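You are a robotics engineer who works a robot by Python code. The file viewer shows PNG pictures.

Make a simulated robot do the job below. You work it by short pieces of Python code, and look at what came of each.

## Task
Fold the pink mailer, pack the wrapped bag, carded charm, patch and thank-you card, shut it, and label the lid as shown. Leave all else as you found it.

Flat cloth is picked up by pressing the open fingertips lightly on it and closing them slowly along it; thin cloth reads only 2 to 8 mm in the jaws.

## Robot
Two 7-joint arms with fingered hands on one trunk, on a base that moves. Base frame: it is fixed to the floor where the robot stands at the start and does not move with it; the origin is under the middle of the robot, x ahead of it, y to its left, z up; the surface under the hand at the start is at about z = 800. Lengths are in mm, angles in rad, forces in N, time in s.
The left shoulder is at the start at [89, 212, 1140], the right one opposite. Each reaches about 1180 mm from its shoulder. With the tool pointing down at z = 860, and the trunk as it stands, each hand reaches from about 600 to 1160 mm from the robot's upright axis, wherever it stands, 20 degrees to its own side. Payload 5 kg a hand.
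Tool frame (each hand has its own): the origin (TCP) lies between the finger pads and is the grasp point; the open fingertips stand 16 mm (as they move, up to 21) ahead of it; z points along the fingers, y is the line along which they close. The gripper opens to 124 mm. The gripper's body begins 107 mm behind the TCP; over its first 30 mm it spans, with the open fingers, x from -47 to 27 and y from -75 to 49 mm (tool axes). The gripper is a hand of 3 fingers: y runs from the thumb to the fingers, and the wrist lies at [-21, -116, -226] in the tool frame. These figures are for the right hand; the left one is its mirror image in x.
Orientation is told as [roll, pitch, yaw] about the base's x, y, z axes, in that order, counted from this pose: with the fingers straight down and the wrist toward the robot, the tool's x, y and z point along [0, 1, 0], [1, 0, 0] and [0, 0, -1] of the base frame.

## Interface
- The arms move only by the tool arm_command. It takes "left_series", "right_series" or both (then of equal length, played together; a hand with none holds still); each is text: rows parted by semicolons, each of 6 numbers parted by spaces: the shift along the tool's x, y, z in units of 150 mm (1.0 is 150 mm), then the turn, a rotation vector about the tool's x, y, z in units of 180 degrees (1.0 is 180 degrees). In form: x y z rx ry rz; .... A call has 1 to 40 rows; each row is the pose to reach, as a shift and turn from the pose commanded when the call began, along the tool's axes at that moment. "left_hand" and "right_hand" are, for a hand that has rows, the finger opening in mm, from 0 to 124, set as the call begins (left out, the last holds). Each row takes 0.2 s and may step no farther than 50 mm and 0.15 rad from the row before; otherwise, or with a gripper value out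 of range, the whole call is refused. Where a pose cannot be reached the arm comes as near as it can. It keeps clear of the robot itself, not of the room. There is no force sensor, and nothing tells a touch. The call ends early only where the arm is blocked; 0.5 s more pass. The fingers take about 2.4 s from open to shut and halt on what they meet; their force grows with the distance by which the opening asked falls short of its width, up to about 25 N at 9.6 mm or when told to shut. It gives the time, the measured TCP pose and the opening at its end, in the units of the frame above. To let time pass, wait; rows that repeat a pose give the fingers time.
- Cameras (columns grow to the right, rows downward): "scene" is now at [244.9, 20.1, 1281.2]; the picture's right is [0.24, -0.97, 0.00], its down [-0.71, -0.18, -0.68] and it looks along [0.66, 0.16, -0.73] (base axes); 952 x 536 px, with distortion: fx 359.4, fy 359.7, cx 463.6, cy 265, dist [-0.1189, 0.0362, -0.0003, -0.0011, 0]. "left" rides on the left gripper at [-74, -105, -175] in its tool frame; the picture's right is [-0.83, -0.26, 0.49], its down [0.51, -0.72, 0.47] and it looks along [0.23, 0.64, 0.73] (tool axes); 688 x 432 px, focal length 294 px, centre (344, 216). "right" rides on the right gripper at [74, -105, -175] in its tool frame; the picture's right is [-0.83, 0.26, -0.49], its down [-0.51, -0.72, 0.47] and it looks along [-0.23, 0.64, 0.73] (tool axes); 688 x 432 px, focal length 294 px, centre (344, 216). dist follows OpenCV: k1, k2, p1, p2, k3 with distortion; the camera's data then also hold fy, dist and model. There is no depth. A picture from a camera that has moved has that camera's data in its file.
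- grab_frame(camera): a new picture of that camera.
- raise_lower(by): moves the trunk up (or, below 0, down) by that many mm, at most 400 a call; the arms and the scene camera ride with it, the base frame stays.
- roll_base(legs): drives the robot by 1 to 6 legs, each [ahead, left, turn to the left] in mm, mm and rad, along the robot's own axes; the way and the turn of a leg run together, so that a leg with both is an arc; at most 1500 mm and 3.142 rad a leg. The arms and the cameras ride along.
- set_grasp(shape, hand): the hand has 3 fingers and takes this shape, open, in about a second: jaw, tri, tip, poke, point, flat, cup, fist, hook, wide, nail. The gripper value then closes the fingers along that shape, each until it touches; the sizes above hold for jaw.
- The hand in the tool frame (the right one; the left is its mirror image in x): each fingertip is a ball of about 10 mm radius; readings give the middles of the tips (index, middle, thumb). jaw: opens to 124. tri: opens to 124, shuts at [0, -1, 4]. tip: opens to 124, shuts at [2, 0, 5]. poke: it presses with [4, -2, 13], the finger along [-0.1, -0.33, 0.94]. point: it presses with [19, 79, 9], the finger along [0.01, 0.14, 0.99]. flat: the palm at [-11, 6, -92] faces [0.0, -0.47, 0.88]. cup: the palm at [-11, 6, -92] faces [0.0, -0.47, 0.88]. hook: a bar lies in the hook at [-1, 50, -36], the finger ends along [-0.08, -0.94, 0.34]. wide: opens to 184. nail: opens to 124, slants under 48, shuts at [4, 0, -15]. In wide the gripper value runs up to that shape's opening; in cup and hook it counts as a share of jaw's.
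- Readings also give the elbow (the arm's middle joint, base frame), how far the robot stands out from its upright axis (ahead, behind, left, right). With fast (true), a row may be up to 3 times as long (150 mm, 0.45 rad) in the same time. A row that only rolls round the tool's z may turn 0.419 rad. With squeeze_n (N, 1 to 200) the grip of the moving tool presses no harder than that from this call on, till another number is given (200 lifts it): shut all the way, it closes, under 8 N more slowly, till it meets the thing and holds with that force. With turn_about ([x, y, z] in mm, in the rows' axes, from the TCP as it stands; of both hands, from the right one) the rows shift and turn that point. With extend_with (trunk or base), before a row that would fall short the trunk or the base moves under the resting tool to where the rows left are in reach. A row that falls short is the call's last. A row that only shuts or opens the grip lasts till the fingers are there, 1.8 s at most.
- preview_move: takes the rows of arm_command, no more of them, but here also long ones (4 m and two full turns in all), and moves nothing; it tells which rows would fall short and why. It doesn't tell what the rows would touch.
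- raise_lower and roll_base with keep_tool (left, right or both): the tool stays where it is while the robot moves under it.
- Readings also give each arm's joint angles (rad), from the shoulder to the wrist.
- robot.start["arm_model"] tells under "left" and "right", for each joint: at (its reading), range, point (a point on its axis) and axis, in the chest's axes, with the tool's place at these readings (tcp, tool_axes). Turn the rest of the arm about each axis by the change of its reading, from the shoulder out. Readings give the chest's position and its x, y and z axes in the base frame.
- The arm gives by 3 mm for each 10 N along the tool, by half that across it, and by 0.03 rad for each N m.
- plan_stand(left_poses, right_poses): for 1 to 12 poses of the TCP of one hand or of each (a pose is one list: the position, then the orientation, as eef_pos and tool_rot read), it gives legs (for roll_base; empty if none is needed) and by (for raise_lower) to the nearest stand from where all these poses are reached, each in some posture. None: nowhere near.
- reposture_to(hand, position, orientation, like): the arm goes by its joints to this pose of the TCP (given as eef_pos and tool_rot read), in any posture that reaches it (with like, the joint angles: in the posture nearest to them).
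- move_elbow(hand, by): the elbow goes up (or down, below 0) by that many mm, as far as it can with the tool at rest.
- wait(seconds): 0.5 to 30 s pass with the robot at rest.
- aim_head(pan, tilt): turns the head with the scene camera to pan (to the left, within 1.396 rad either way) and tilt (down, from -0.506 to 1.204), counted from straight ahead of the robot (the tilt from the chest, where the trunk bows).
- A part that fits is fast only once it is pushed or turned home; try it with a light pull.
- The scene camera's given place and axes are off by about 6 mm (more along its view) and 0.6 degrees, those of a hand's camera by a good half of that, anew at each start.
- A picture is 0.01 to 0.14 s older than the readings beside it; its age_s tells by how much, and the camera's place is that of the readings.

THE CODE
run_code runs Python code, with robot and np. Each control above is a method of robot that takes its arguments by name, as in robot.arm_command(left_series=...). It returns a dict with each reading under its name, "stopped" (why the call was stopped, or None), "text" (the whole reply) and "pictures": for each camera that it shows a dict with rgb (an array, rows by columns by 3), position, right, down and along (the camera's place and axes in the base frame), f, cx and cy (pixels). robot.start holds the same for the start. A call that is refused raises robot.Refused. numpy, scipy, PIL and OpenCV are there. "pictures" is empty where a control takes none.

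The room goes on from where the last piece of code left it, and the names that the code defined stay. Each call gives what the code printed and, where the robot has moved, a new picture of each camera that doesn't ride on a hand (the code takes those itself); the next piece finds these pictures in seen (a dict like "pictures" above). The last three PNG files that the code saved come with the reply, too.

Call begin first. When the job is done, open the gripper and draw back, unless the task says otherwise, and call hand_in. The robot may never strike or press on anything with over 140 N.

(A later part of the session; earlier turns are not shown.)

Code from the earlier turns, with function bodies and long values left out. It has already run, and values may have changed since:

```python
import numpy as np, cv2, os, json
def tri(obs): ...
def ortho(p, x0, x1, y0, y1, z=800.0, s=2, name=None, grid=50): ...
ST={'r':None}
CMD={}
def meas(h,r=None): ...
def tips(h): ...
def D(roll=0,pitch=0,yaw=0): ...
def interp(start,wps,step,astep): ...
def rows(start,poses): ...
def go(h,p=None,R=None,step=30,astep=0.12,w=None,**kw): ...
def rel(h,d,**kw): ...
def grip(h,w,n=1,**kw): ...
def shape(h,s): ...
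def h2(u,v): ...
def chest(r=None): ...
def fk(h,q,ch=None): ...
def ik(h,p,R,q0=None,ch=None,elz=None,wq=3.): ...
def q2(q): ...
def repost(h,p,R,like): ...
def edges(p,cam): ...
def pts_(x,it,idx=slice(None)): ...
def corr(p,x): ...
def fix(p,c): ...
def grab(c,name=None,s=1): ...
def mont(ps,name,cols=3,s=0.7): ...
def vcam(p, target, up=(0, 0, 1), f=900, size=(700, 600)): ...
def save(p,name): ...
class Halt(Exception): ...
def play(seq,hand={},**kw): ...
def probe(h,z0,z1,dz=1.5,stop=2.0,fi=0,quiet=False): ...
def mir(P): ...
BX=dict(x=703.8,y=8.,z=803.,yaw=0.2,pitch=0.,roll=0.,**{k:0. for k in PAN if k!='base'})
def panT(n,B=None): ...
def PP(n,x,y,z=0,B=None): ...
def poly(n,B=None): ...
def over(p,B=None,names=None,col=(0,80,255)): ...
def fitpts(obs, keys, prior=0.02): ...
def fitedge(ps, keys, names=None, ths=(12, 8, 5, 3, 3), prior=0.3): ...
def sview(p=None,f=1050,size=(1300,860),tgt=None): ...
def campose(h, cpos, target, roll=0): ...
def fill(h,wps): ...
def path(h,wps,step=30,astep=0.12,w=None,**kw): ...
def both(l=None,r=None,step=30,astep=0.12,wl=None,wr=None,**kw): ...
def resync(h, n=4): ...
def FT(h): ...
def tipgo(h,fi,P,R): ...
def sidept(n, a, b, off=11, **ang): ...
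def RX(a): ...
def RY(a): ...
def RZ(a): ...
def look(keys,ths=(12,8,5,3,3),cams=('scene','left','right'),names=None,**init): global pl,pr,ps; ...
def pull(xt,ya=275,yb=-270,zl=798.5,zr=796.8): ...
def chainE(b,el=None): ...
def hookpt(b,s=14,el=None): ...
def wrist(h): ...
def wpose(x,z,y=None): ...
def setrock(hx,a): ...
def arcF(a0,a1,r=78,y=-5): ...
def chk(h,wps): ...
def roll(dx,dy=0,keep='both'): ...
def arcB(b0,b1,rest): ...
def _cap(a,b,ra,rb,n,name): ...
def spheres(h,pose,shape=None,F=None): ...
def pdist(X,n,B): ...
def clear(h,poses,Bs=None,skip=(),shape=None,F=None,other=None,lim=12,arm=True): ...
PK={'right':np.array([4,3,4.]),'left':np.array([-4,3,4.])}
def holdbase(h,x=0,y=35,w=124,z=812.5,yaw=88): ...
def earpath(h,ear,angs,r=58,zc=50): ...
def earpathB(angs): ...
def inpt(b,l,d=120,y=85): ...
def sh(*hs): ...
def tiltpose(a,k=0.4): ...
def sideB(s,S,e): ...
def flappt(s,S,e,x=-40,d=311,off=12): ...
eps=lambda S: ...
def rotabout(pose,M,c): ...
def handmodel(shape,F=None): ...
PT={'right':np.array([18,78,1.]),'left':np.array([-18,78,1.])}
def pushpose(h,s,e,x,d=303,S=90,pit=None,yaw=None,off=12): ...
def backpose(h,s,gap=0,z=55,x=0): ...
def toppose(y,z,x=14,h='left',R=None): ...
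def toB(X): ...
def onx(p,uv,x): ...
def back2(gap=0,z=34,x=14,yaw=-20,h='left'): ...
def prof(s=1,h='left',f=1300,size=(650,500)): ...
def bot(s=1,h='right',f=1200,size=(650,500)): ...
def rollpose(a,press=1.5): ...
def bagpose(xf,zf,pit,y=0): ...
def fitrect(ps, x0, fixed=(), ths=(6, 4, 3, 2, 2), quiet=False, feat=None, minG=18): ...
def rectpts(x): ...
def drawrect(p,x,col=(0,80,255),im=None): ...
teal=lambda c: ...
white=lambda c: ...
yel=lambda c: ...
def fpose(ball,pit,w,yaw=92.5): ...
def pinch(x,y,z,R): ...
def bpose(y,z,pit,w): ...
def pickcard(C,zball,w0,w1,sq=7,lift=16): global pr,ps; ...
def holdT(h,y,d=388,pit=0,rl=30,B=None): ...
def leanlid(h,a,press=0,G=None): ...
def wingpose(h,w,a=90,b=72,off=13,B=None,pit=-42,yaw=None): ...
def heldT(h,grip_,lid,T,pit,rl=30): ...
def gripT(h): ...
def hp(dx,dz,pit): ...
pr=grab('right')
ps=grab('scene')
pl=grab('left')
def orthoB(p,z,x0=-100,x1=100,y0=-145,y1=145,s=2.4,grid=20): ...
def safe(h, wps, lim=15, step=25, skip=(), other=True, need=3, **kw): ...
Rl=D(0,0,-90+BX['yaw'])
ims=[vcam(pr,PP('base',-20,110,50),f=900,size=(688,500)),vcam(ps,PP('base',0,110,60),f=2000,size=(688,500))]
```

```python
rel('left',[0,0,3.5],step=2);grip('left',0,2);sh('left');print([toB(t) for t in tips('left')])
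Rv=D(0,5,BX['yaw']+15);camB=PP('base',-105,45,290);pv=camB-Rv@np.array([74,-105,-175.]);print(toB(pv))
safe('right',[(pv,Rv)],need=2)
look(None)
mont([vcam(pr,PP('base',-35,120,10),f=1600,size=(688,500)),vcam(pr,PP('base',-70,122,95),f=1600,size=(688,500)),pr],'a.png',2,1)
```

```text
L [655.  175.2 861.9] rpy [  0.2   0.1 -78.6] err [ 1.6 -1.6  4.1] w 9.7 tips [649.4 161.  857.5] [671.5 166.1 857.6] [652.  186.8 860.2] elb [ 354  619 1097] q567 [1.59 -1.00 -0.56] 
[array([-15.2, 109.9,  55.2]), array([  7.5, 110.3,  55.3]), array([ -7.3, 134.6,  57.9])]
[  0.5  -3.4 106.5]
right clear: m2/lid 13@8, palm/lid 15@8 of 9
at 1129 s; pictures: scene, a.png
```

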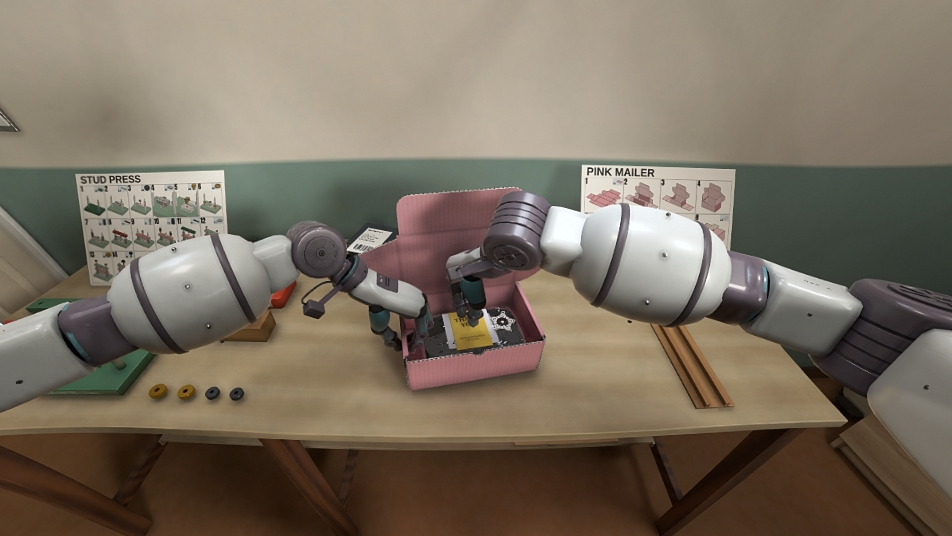

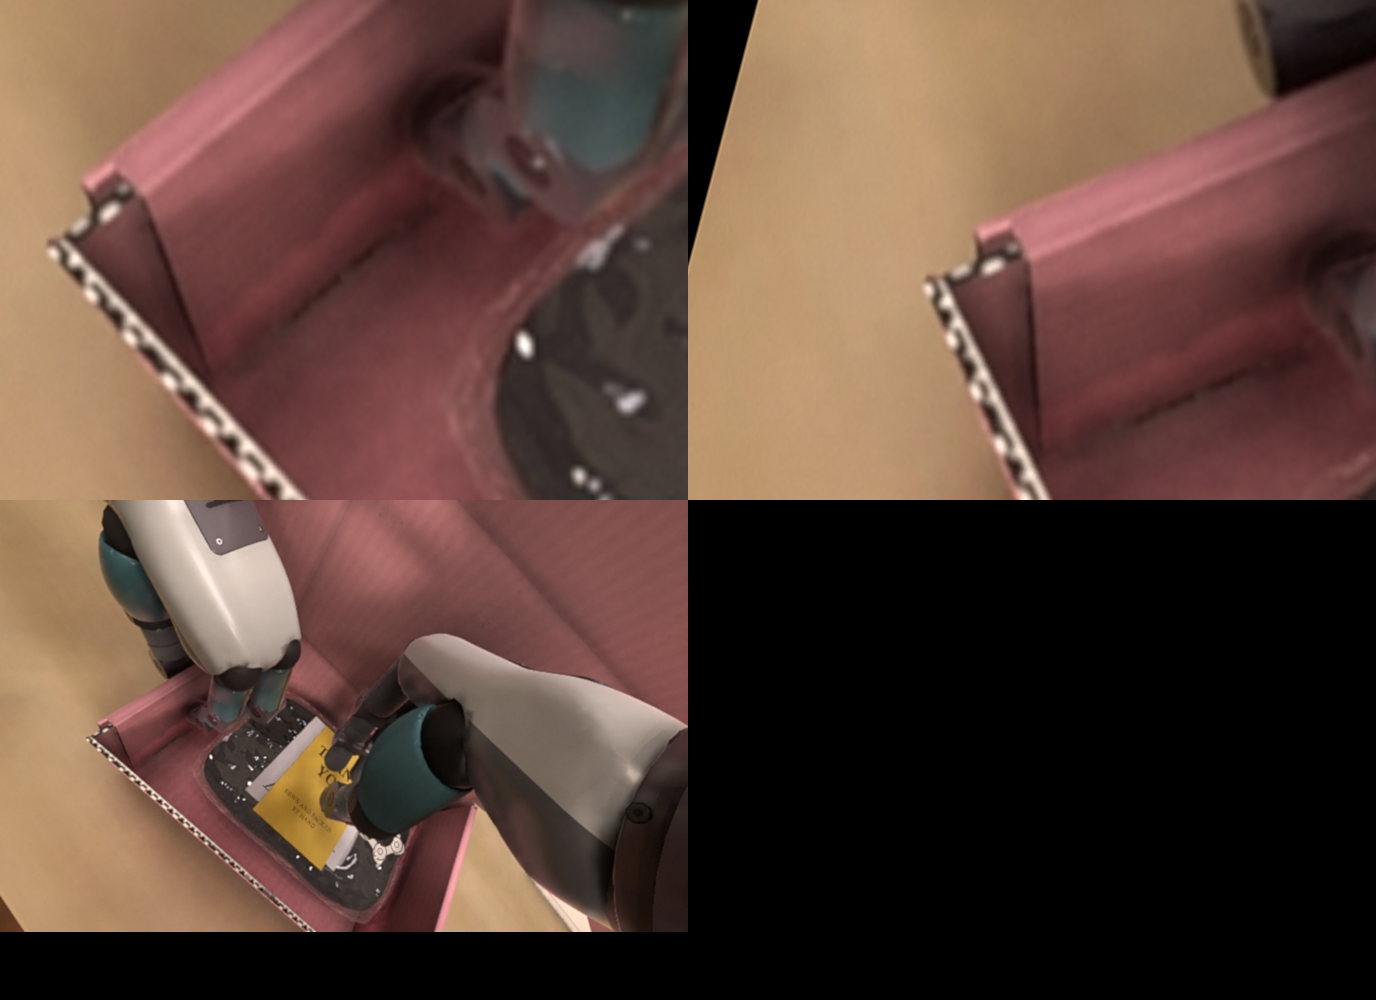

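```python
rel('left',[0,0,-5],step=2.5);sh('left')
safe('right',[(PP('base',-110,20,190),D(0,-25,BX['yaw']+5))])
shape('right','poke');resync('right',3);print(FT('right')[0])
look(['x','y','yaw','F','B','lid'],IL=113,tL=67,ths=(8,5,3));print([toB(t) for t in tips('left')])
yr=toB(tips('left')[:2].mean(0))[1]+8.3;print('flap face',yr)
Rt2=D(0,-30,BX['yaw']+5)
def ridge(z,y,x=-58): return (PP('base',x,y,z)-Rt2@PK['right'],Rt2)
safe('right',[ridge(150,yr-10,-75),ridge(120,yr+1)],need=2,step=15);resync('right',3);go('right',*ridge(116,yr+1));sh();print(toB(tips('right')[0]))
look(None)
mont([vcam(pr,PP('base',-70,122,98),f=1700,size=(688,500)),vcam(ps,PP('base',-60,122,98),f=3000,size=(688,500)),vcam(pl,PP('base',-60,122,98),f=1500,size=(688,500)),pr],'a.png',2,1)
```

```text
L [654.6 174.2 857. ] rpy [  0.2   0.  -78.6] err [ 1.2 -2.5  4.2] w 9.7 tips [649.  160.  852.7] [671.1 165.1 852.8] [651.6 185.9 855.3] elb [ 352  617 1094] q567 [1.59 -1.00 -0.56] 
right clear: ok of 12
[4.2 2.3 4.6]
{'x': 688.8, 'y': 53.5, 'yaw': 11.6, 'F': 84.4, 'B': 89.2, 'lid': 2.6} n 726 med 0.78
[array([-19.2, 113.9,  50.3]), array([  6.9, 112.9,  50.8]), array([ -9.8, 137.3,  53.1])]
flap face 121.67268364363342
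right clear: m1/other 7@12, i0/IL 8@12, i0/tL 8@12, i0/SL 12@12, i0/eFL 14@12 of 13
L [654.9 174.5 857.3] rpy [ -0.2   0.1 -78.5] err [ 1.5 -2.2  4.5] w 8.2 tips [647.3 161.4 852.8] [672.1 166.1 852.8] [651.9 186.2 855.6] elb [ 353  616 1094] q567 [1.59 -1.00 -0.56] 
R [603.5 156.1 922.1] rpy [ -0.3 -30.1  16.5] err [-0.6 -0.7  1.8] w 0.0 tips [606.4 161.4 919.3] [576.6 134.6 968.7] [573.9 156.5 963.3] elb [ 418 -364 1016] q567 [-0.08 -1.46 1.36] 
[-59.  122.2 117. ]
at 1138 s; pictures: scene, a.png
```

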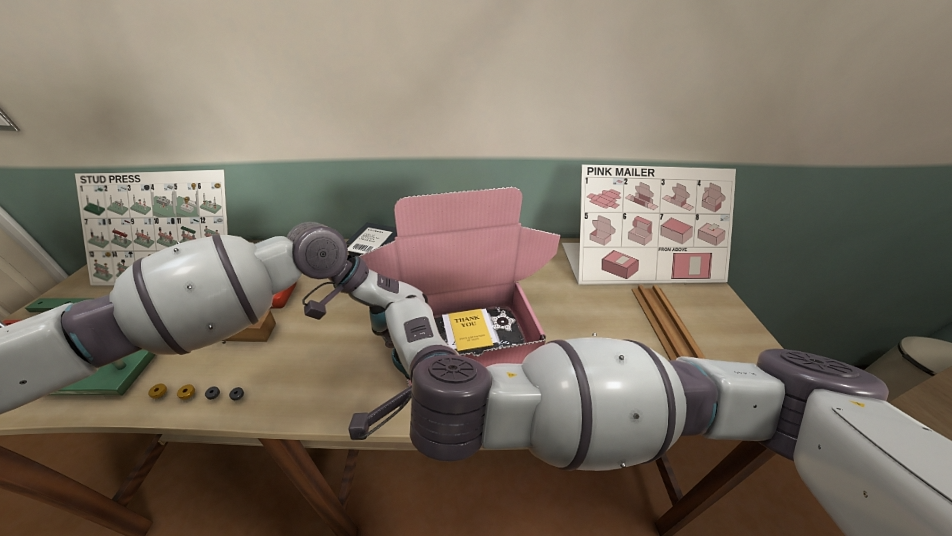

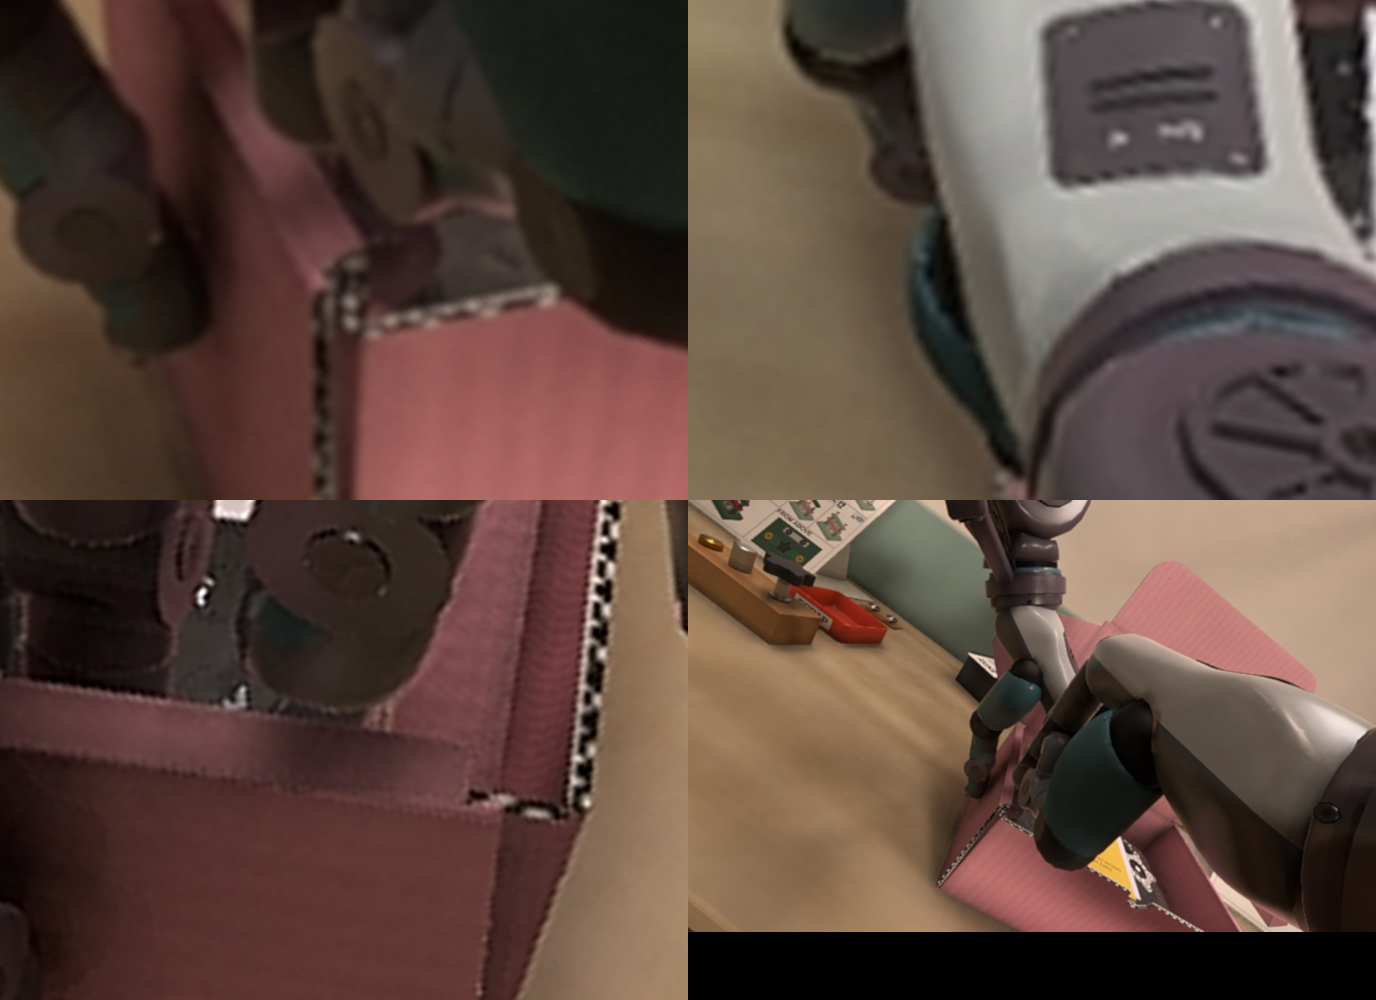

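```python
vr=vcam(pr,PP('base',-70,122,98),f=1700,size=(688,500));vl=vcam(pl,PP('base',-60,122,98),f=1500,size=(688,500))
X,r_=tri([(vr,(360,255)),(vl,(470,245))]);print('ridge',toB(X),r_);X2,r_=tri([(vr,(316,296)),(vl,(498,315))]);print('outer',toB(X2),r_)
yr=0.5*(toB(X)[1]+121.7);print(yr)
grip('left',0,1,squeeze_n=9)
ims=[]
for z in (111,107,103,99):
    go('right',*ridge(z,yr+1.5),step=3);m=meas('right')[0];print(z,'err',m-CMD['right'][0],toB(tips('right')[0]),FT('right')[0],ST['r']['left_width'])
    ims.append(vcam(grab('right'),PP('base',-70,122,98),f=2000,size=(460,400)))
ims.append(vcam(grab('left'),PP('base',-60,122,98),f=1300,size=(460,400)))
mont(ims,'a.png',3,1)
```

```text
ridge [-74.  120.8  99.9] [3.0, 3.5]
outer [-78.2 128.1  97.6] [2.0, 2.4]
121.26421590325383
111 err [-0.6  0.6  2.4] [-58.8 123.6 112.6] [4.2 2.3 4.6] 10.5
107 err [ 0.2 -0.5  2.2] [-58.2 122.4 108.4] [4.2 2.3 4.6] 10.4
103 err [-1.   0.8  4. ] [-60.3 123.6 106.2] [4.  1.2 4. ] 9.8
99 err [-1.6  0.4  6.5] [-58.5 123.4 104.5] [3.8 3.3 5.5] 9.8
at 1142 s; pictures: scene, a.png
```

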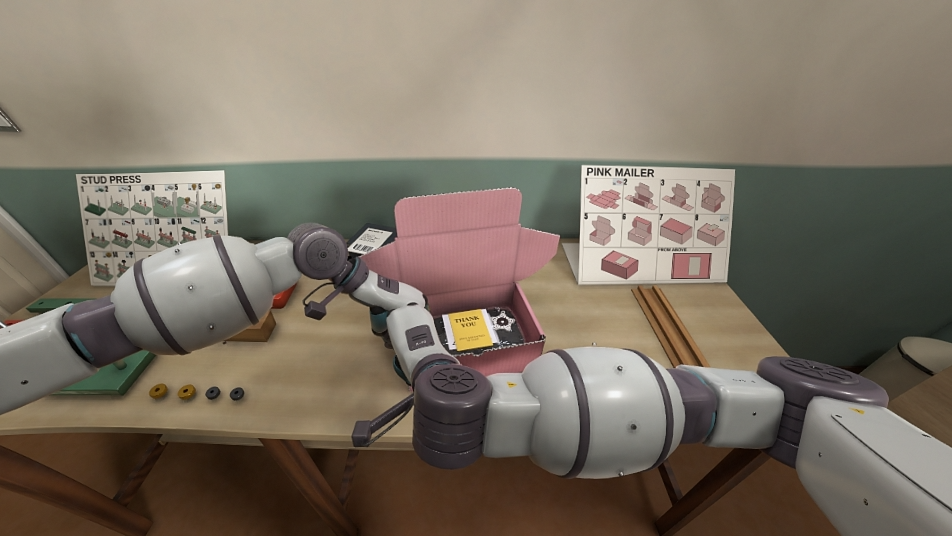

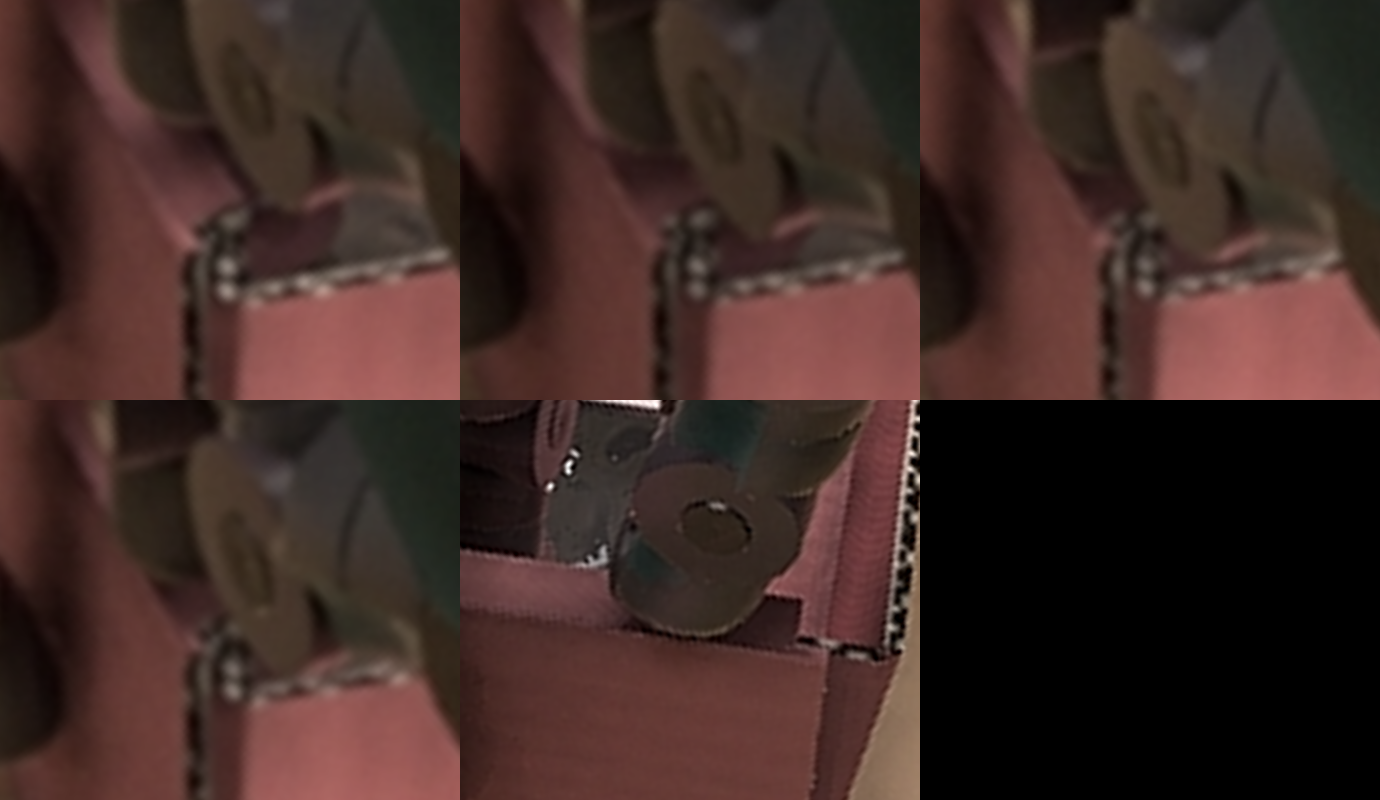

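```python
ims=[]
go('right',*ridge(107,yr-1.2),step=4)
grip('left',0,1,squeeze_n=14)
for z in (101,96,92):
    go('right',*ridge(z,yr-1.2),step=3);m=meas('right')[0];print(z,'err',m-CMD['right'][0],toB(tips('right')[0]),FT('right')[0],ST['r']['left_width'],*[toB(t) for t in tips('left')])
    ims.append(vcam(grab('right'),PP('base',-70,122,98),f=2000,size=(460,400)))
ims.append(vcam(grab('left'),PP('base',-60,122,98),f=1300,size=(460,400)))
path('right',[ridge(118,yr-1.2),ridge(135,yr+5,-85)],step=6)
ims.append(vcam(grab('right'),PP('base',-70,122,98),f=2000,size=(460,400)));ims.append(vcam(grab('left'),PP('base',-60,122,98),f=1300,size=(460,400)))
mont(ims,'a.png',3,1)
```

```text
101 err [-1.5  2.1  5.2] [-60.3 122.3 105. ] [4.  1.3 4.5] 9.1 [-18.9 112.2  50.8] [  6.1 112.1  50.7] [-10.9 137.1  52.7]
96 err [-2.7  2.1 10. ] [-61.  123.4 105.6] [4.7 2.1 4.1] 9.0 [-18.2 112.8  49.3] [  6.3 112.2  49.6] [-10.  137.7  52.2]
92 err [-1.9  1.4 14.1] [-60.3 122.4 105.7] [4.7 2.1 4.1] 8.6 [-18.8 114.1  50.2] [  5.7 113.5  50.5] [-10.6 139.   53. ]
at 1149 s; pictures: scene, a.png
```

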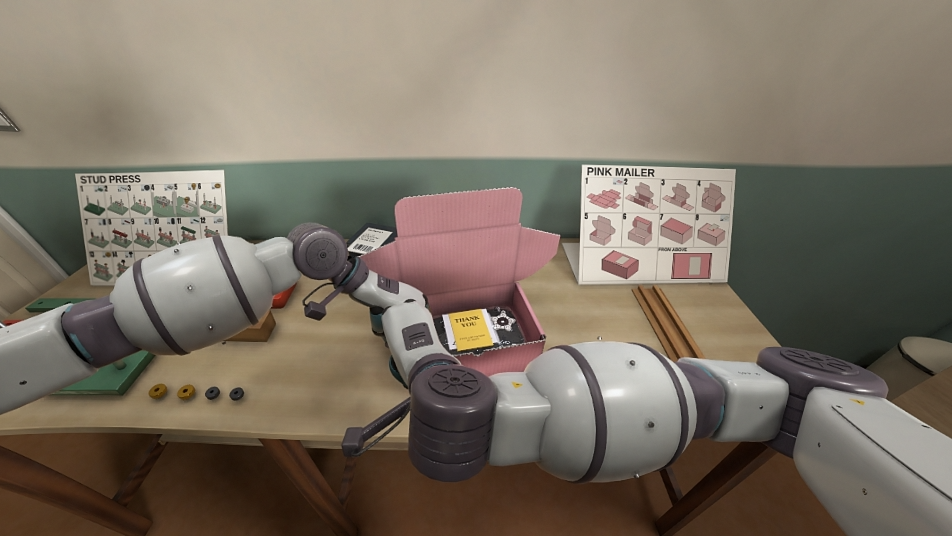

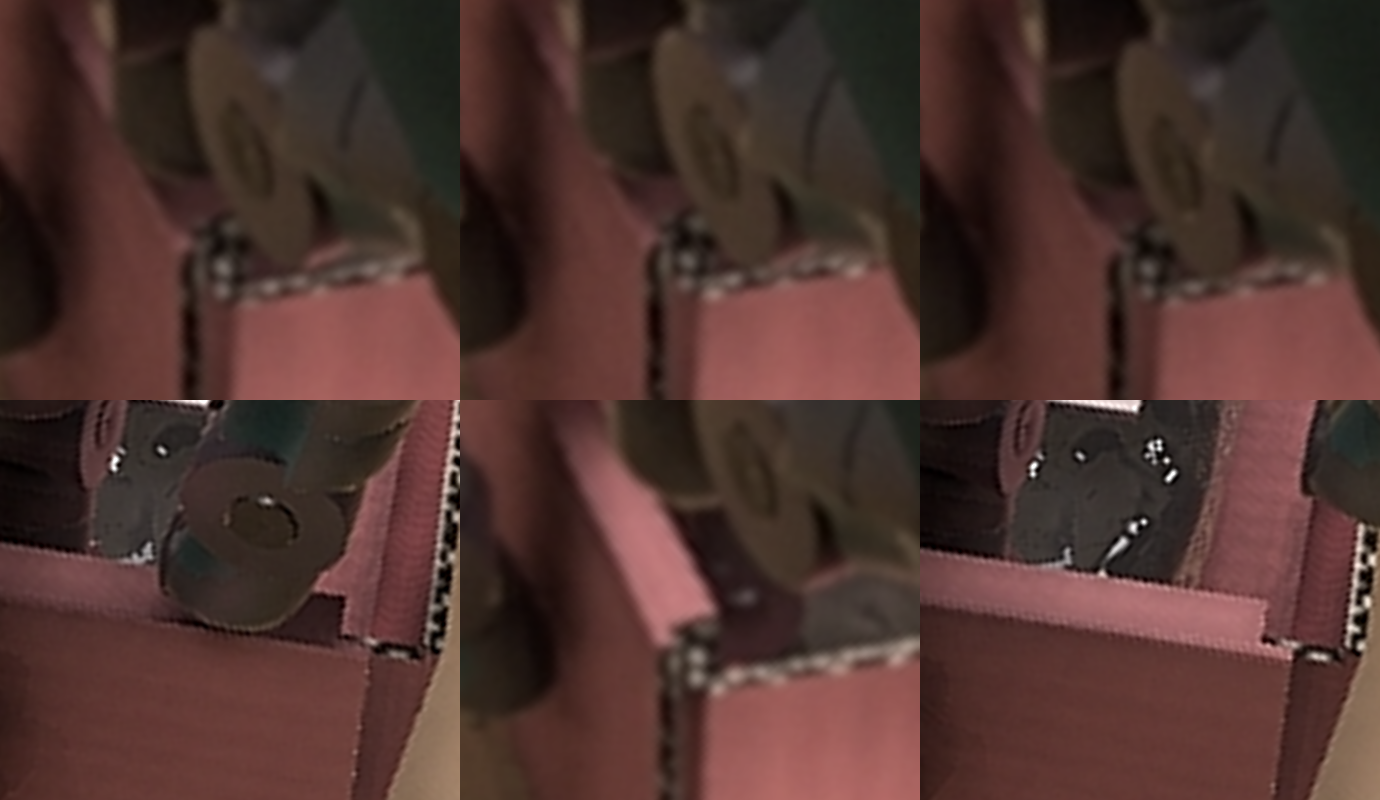

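```python
safe('right',[(PP('base',-120,40,170),None),(PP('base',-90,-40,190),D(0,-20,BX['yaw']+15))],need=-2)
grip('left',36,2);rel('left',[0,0,85],step=12)
safe('left',[(PP('base',-20,200,150),D(0,-15,BX['yaw']-50))])
shape('left','poke');resync('left',3);resync('right',2)
look(['x','y','yaw','F','B','lid'],tL=80,IL=100,ths=(8,5,3))
Rv=D(0,-30,BX['yaw']-5);pv=PP('base',-168,124,132)-Rv@np.array([-74,-105,-175.])
safe('left',[(pv+[0,10,40],Rv),(pv,Rv)],step=18)
look(None)
mont([vcam(pl,PP('base',-78,122,90),f=1400,size=(688,500)),vcam(pr,PP('base',-35,120,10),f=1400,size=(688,500))],'a.png',2,1)
```

```text
right clear: ok of 16
left clear: ok of 7
{'x': 691.0, 'y': 53.5, 'yaw': 11.5, 'F': 84.6, 'B': 89.1, 'lid': 2.3} n 1100 med 0.59
left clear: ok of 12
at 1163 s; pictures: scene, a.png
```

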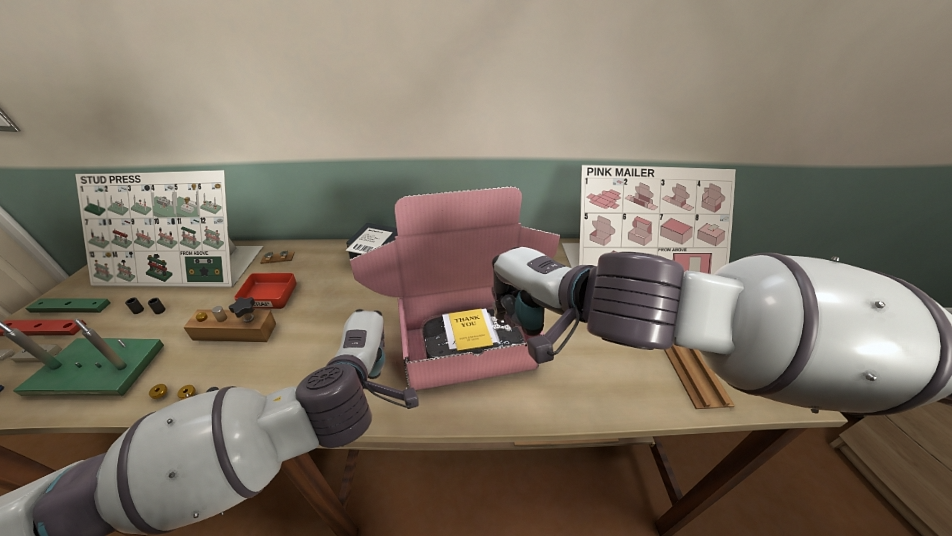

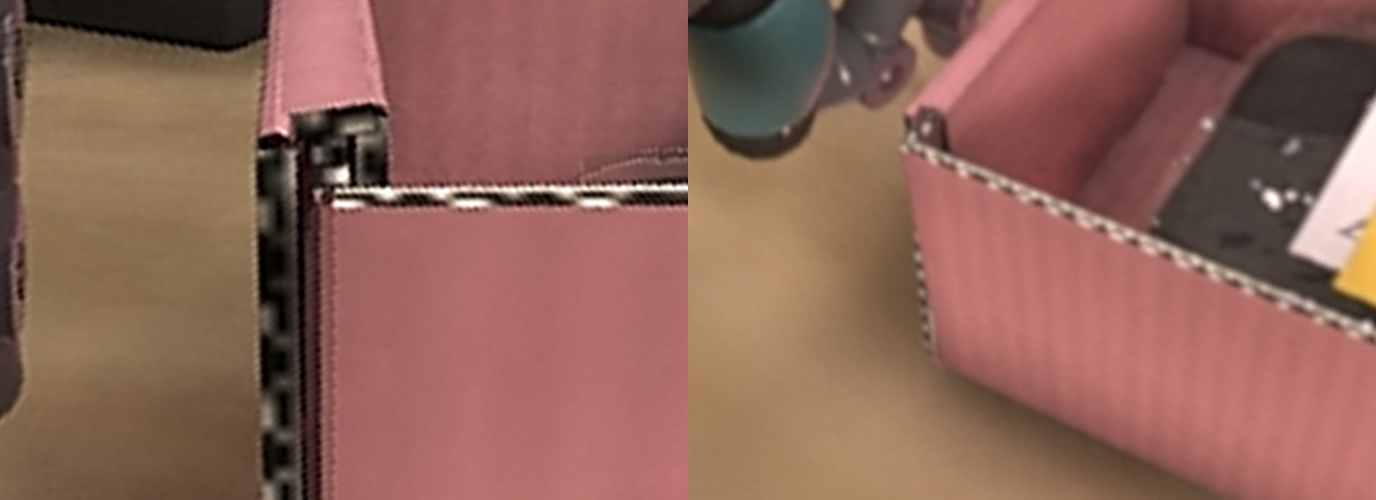

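```python
Rv=D(0,-30,BX['yaw']+5);pv=PP('base',-168,-124,132)-Rv@np.array([74,-105,-175.])
safe('right',[(pv+[0,-10,150],Rv),(pv,Rv)],step=22)
safe('left',[(CMD['left'][0]+[-10,10,130],None),(PP('base',-15,130,190),D(0,-15,BX['yaw']-70))])
shape('left','point');resync('left',2);resync('right',2)
look(['x','y','yaw','F','B','lid'],ths=(8,5,3))
mont([vcam(pr,PP('base',-78,-122,90),f=1400,size=(688,500)),orthoB(pl,27)],'a.png',2,1)
```

```text
right clear: ok of 29
left clear: ok of 19
{'x': 690.9, 'y': 52.7, 'yaw': 11.5, 'F': 85.8, 'B': 88.6, 'lid': 2.8} n 1180 med 0.88
at 1173 s; pictures: scene, a.png
```

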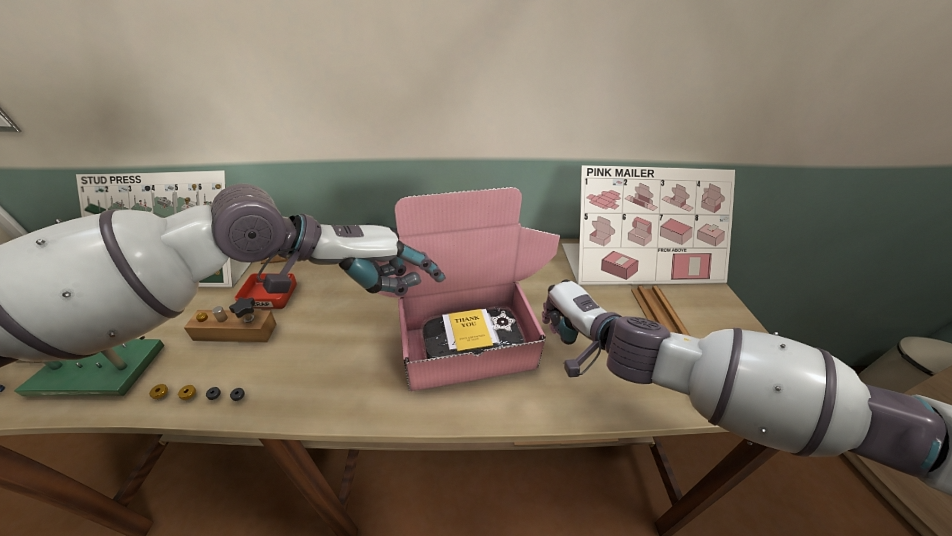

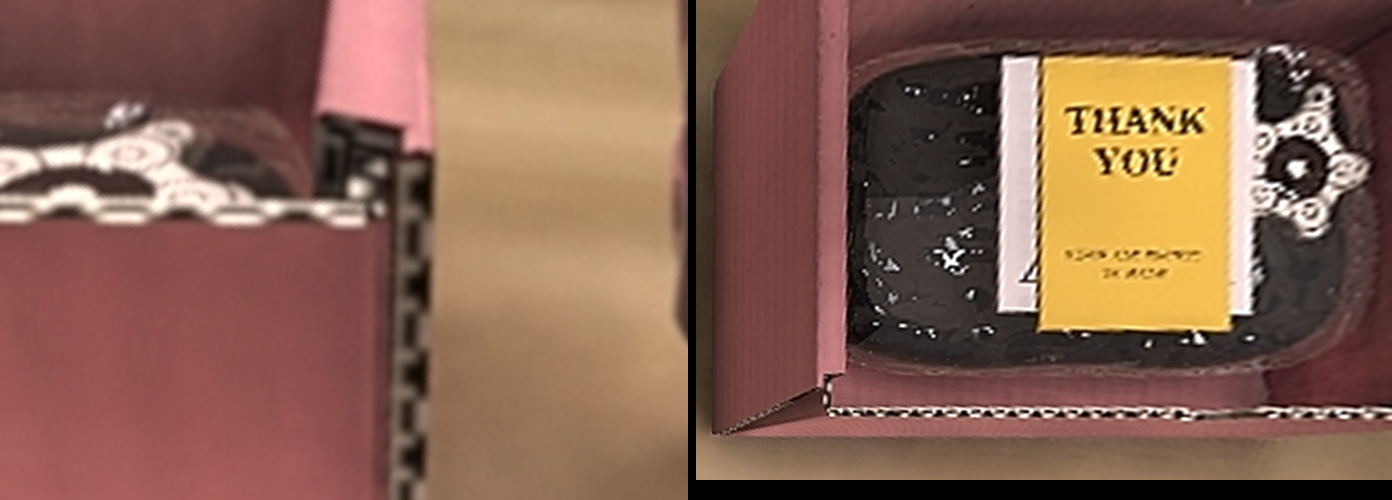

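```python
v=vcam(pr,PP('base',-78,-122,90),f=1400,size=(688,500));X=onx(v,(320,118),-75);print(X,onx(v,(430,160),-79))
Rt2=D(0,-30,BX['yaw']+25)
yr=X[1]-1.2
safe('right',[(CMD['right'][0]+[0,0,95],None),ridge(120,yr,-60)],need=2,step=18);resync('right',3)
for z in (110,104,98,95):
    go('right',*ridge(z,yr,-60),step=4);print(z,'err',meas('right')[0]-CMD['right'][0],toB(tips('right')[0]))
go('right',*ridge(100,yr,-60),step=4)
Rp=D(0,-8,BX['yaw']-90)
def ptp(x,y,z): return (PP('base',x,y,z)-Rp@PT['left'],Rp)
safe('left',[ptp(-8,-60,150),ptp(-6,-92,85),ptp(-6,-99,68)],need=2,step=15);resync('left',3)
for z in (62,58,54,51,48):
    go('left',*ptp(-6,-99,z),step=4);e=meas('left')[0]-CMD['left'][0];print(z,'err',e,toB(tips('left')[0]),FT('left')[0])
    if toB(tips('left')[0])[2]-z>3: break
zc=z;look(None)
mont([vcam(pl,PP('base',-10,-95,60),f=1000,size=(688,500)),vcam(ps,PP('base',-10,-60,60),f=1600,size=(688,500))],'a.png',2,1)
```

```text
[ -75.  -120.2   99.2] [ -79.  -128.1   97.7]
right clear: i0/IR 10@16, i0/tR 10@16, i0/SR 12@15, i0/eFR 14@16 of 17
110 err [-1.2 -2.2 -0.1] [ -63.9 -122.8  108.4]
104 err [-2.2 -0.8  2.2] [ -64.6 -121.3  104.7]
98 err [-2.3 -1.5  7.4] [ -61.9 -122.2  104.9]
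95 err [-2.8 -2.3  9.2] [ -62.5 -122.9  103.7]
left clear: wrist/T -13@19, wrist/lid -9@19, wrist/WL -6@19, i0/IR 11@19, i0/eFR 15@19 of 20
Traceback (most recent call last):
  File "code175", line 10, in <module>
    safe('left',[ptp(-8,-60,150),ptp(-6,-92,85),ptp(-6,-99,68)],need=2,step=15);resync('left',3)
    ~~~~^^^^^^^^^^^^^^^^^^^^^^^^^^^^^^^^^^^^^^^^^^^^^^^^^^^^^^^^^^^^^^^^^^^^^^^
  File "code167", line 10, in safe
    if m and min(map(int,m))<need: raise Halt('clearance')
                                   ^^^^^^^^^^^^^^^^^^^^^^^
Halt: clearance
at 1181 s; pictures: scene
```

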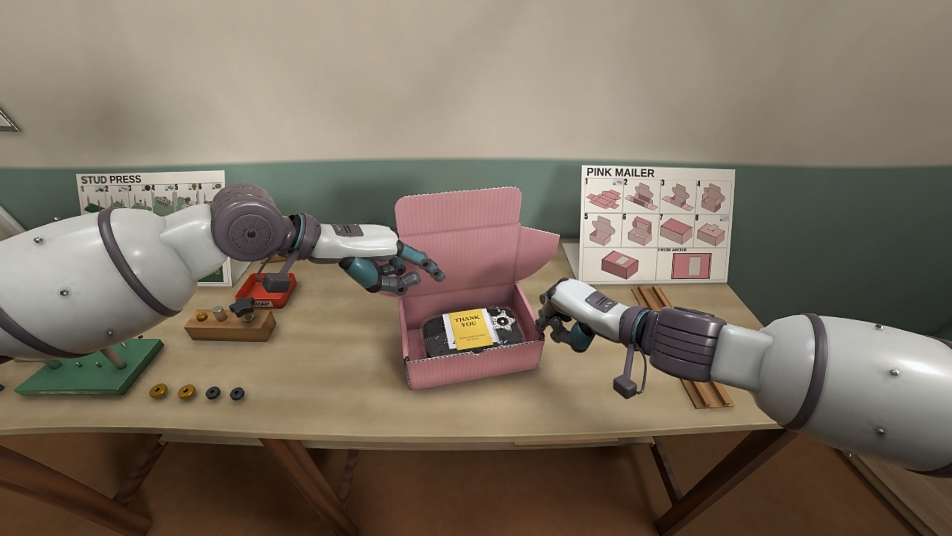

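```python
Rp=D(0,-8,BX['yaw']-78)
safe('left',[ptp(-8,-60,150),ptp(-6,-92,85),ptp(-6,-99,68)],need=2,step=15);resync('left',3)
for z in (62,58,54,51,48):
    go('left',*ptp(-6,-99,z),step=4);e=meas('left')[0]-CMD['left'][0];print(z,'err',e,toB(tips('left')[0]),FT('left')[0])
    if toB(tips('left')[0])[2]-z>3: break
zc=z;look(None)
mont([vcam(pl,PP('base',-10,-95,60),f=1000,size=(688,500)),vcam(ps,PP('base',-10,-60,60),f=1600,size=(688,500))],'a.png',2,1)
```

```text
left clear: i0/IR 11@19, i0/eFR 15@19 of 20
62 err [ 3.2 -0.  -0.6] [ -4.1 -99.3  62.3] [-19.3  77.5  -0.1]
58 err [ 0.8  0.5 -0.5] [ -7.  -98.2  58.4] [-19.3  77.5  -0.1]
54 err [ 1.7  0.  -0.5] [ -6.2 -98.8  55.2] [-19.3  77.5  -0.1]
51 err [ 0.9 -0.8  2.3] [  -5.8 -100.3   56.7] [-18.3  78.8  -1.4]
at 1190 s; pictures: scene, a.png
```

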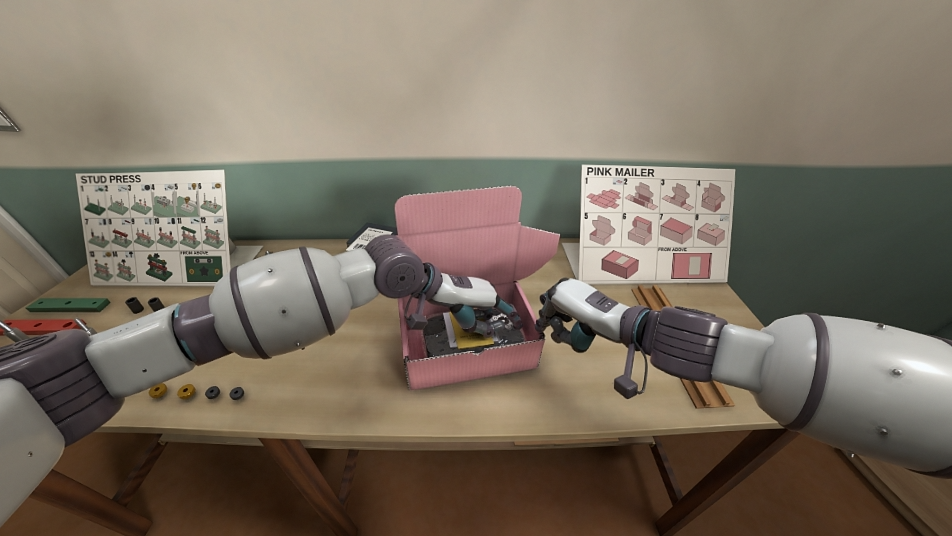

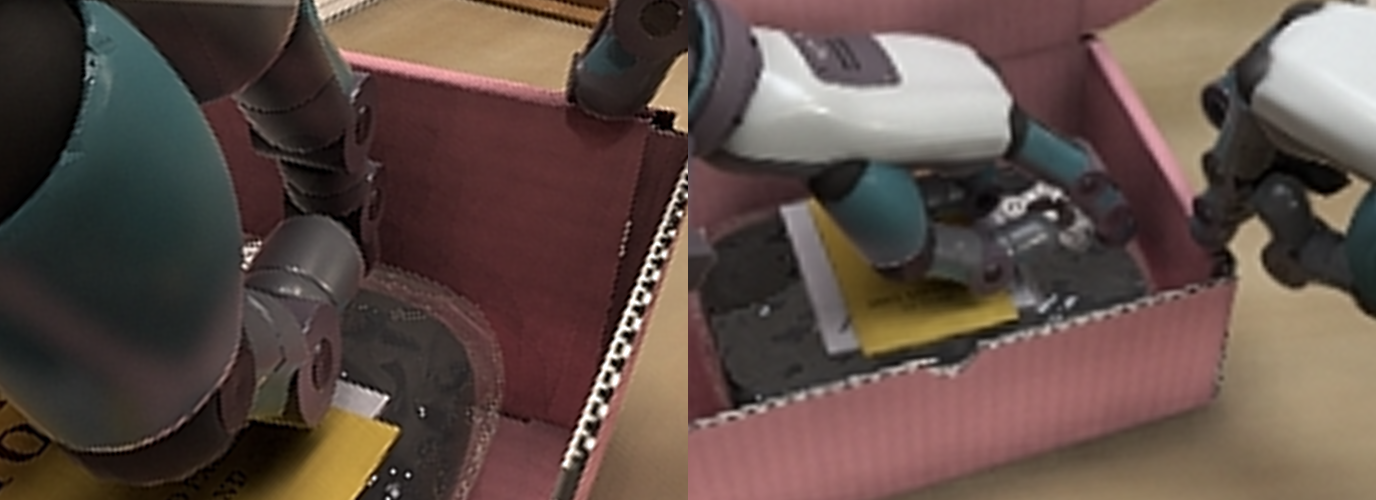

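```python
go('left',*ptp(-7,-84,50.5),step=3);print(toB(tips('left')[0]),meas('left')[0]-CMD['left'][0])
path('left',[ptp(-7,-84,85)],step=10)
safe('left',[ptp(-30,20,170)],need=2);rel('right',[0,0,25],step=8)
look(['x','y','yaw','F','B','lid'],ths=(8,5,3))
mont([orthoB(ps,27),orthoB(pl,27)],'a.png',2,1)
```

```text
[ -6.  -86.8  54.6] [ 3.2 -2.7  2.4]
left clear: ok of 12
{'x': 690.8, 'y': 54.1, 'yaw': 11.6, 'F': 85.7, 'B': 89.1, 'lid': 2.6} n 1234 med 0.84
at 1195 s; pictures: scene, a.png
```

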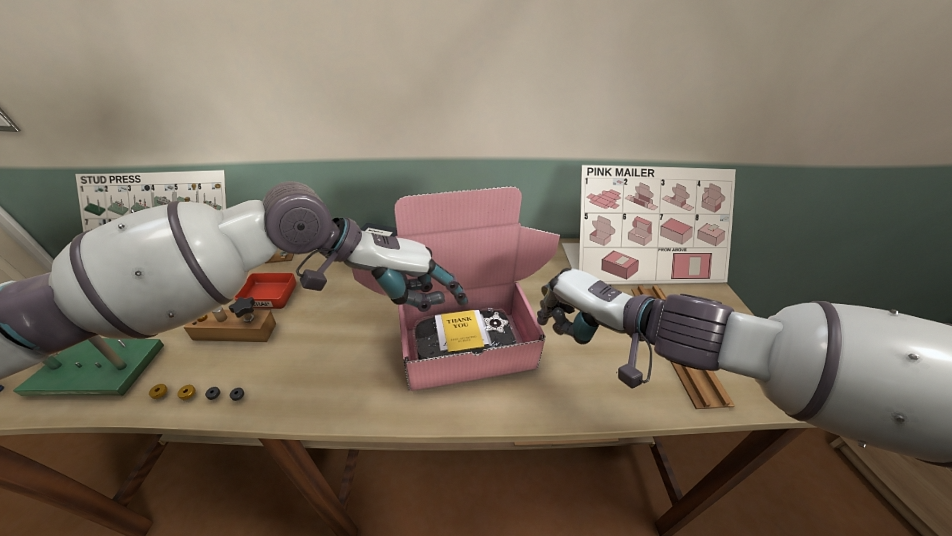

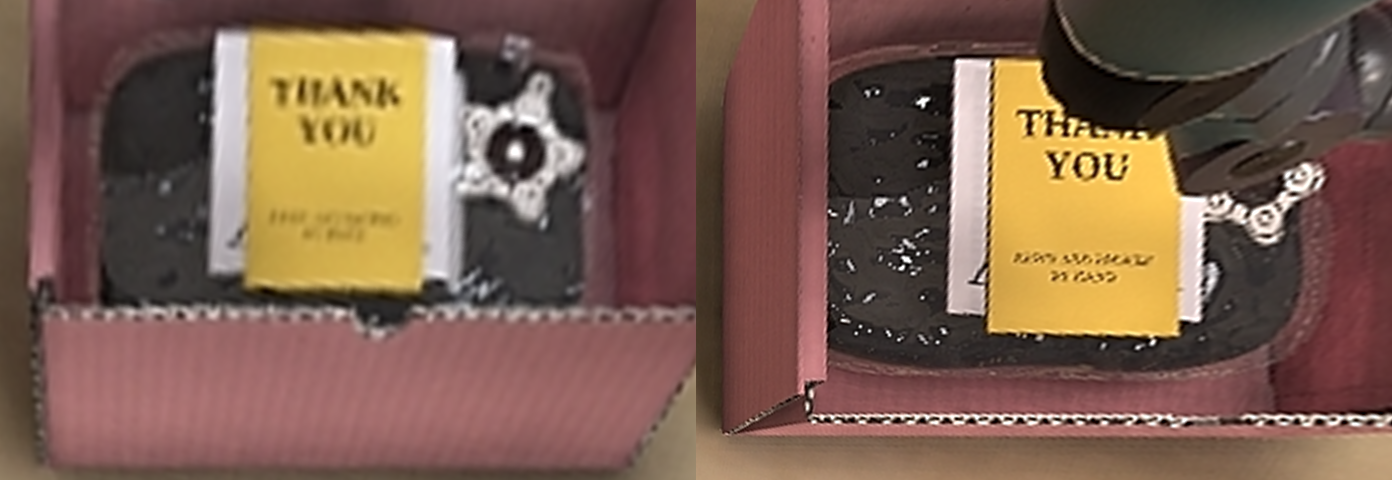

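```python
safe('left',[(PP('base',-60,150,210),D(0,-15,-55))])
Rr=D(0,0,88+BX['yaw'])
safe('right',[(CMD['right'][0]+[0,-10,50],None),(PP('base',-25,-124.5,175),Rr)])
shape('right','jaw');grip('right',36,1);resync('right',3)
safe('right',[(PP('base',-25,-124.5,165),Rr),(PP('base',-25,-124.5,80),Rr)],step=12,need=0);sh('right')
grip('right',0,2,squeeze_n=18);sh('right')
G=CMD['right'];piv=PP('base',-10,110,0)
def spin(a,dz=1.5):
    M=RZ(-a);return (piv+M@(G[0]-piv)+[0,0,dz],M@G[1])
path('right',[spin(a) for a in np.linspace(1.5,11.5,8)]+[spin(11.5,0)],step=8);sh('right')
grip('right',36,2);rel('right',[0,0,80],step=15)
look(['x','y','yaw'],x=667,y=52,yaw=0,ths=(25,15,8,5));look(['x','y','yaw','F','B','lid','T','WL','WR'],ths=(8,5,3))
save(over(sview(ps,f=950,tgt=PP('base',0,0,130))),'s.png')
```

```text
left clear: ok of 7
right clear: ok of 14
right clear: t0/SR 13@6, t0/tR 13@6, m0/IR 13@8, m0/tR 14@6, i0/IR 14@8, i0/tR 15@6 of 9
R [690.1 -74.9 881.7] rpy [-0.1  0.  99.5] err [-1.3 -2.  -0.6] w 36.8 tips [677.3 -48.3 877.1] [699.7 -44.7 876.7] [ 694.3 -103.3  877.5] elb [ 407 -468 1219] q567 [2.15 -0.99 -1.19] 
R [690.8 -75.5 880.6] rpy [-0.1  0.  99.5] err [-0.5 -2.6 -1.7] w 6.3 tips [680.4 -67.6 876.1] [704.5 -61.2 876.7] [693.4 -89.8 877.1] elb [ 410 -472 1214] q567 [2.15 -0.99 -1.19] 
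R [644.1 -74.2 883.8] rpy [-0.1  0.3 88.3] err [-0.2  0.5  1.5] w 6.1 tips [635.5 -64.5 879.2] [660.3 -62.8 879.9] [643.8 -88.7 880.4] elb [ 370 -505 1230] q567 [2.00 -0.82 -0.89] 
{'x': 667.8, 'y': 48.6, 'yaw': 1.1} n 1351 med 1.2
{'x': 668.2, 'y': 48.3, 'yaw': 1.0, 'F': 84.7, 'B': 90.4, 'lid': 3.3, 'T': -3.4, 'WL': 0.2, 'WR': -2.1} n 1361 med 0.84
at 1214 s; pictures: scene, s.png
```

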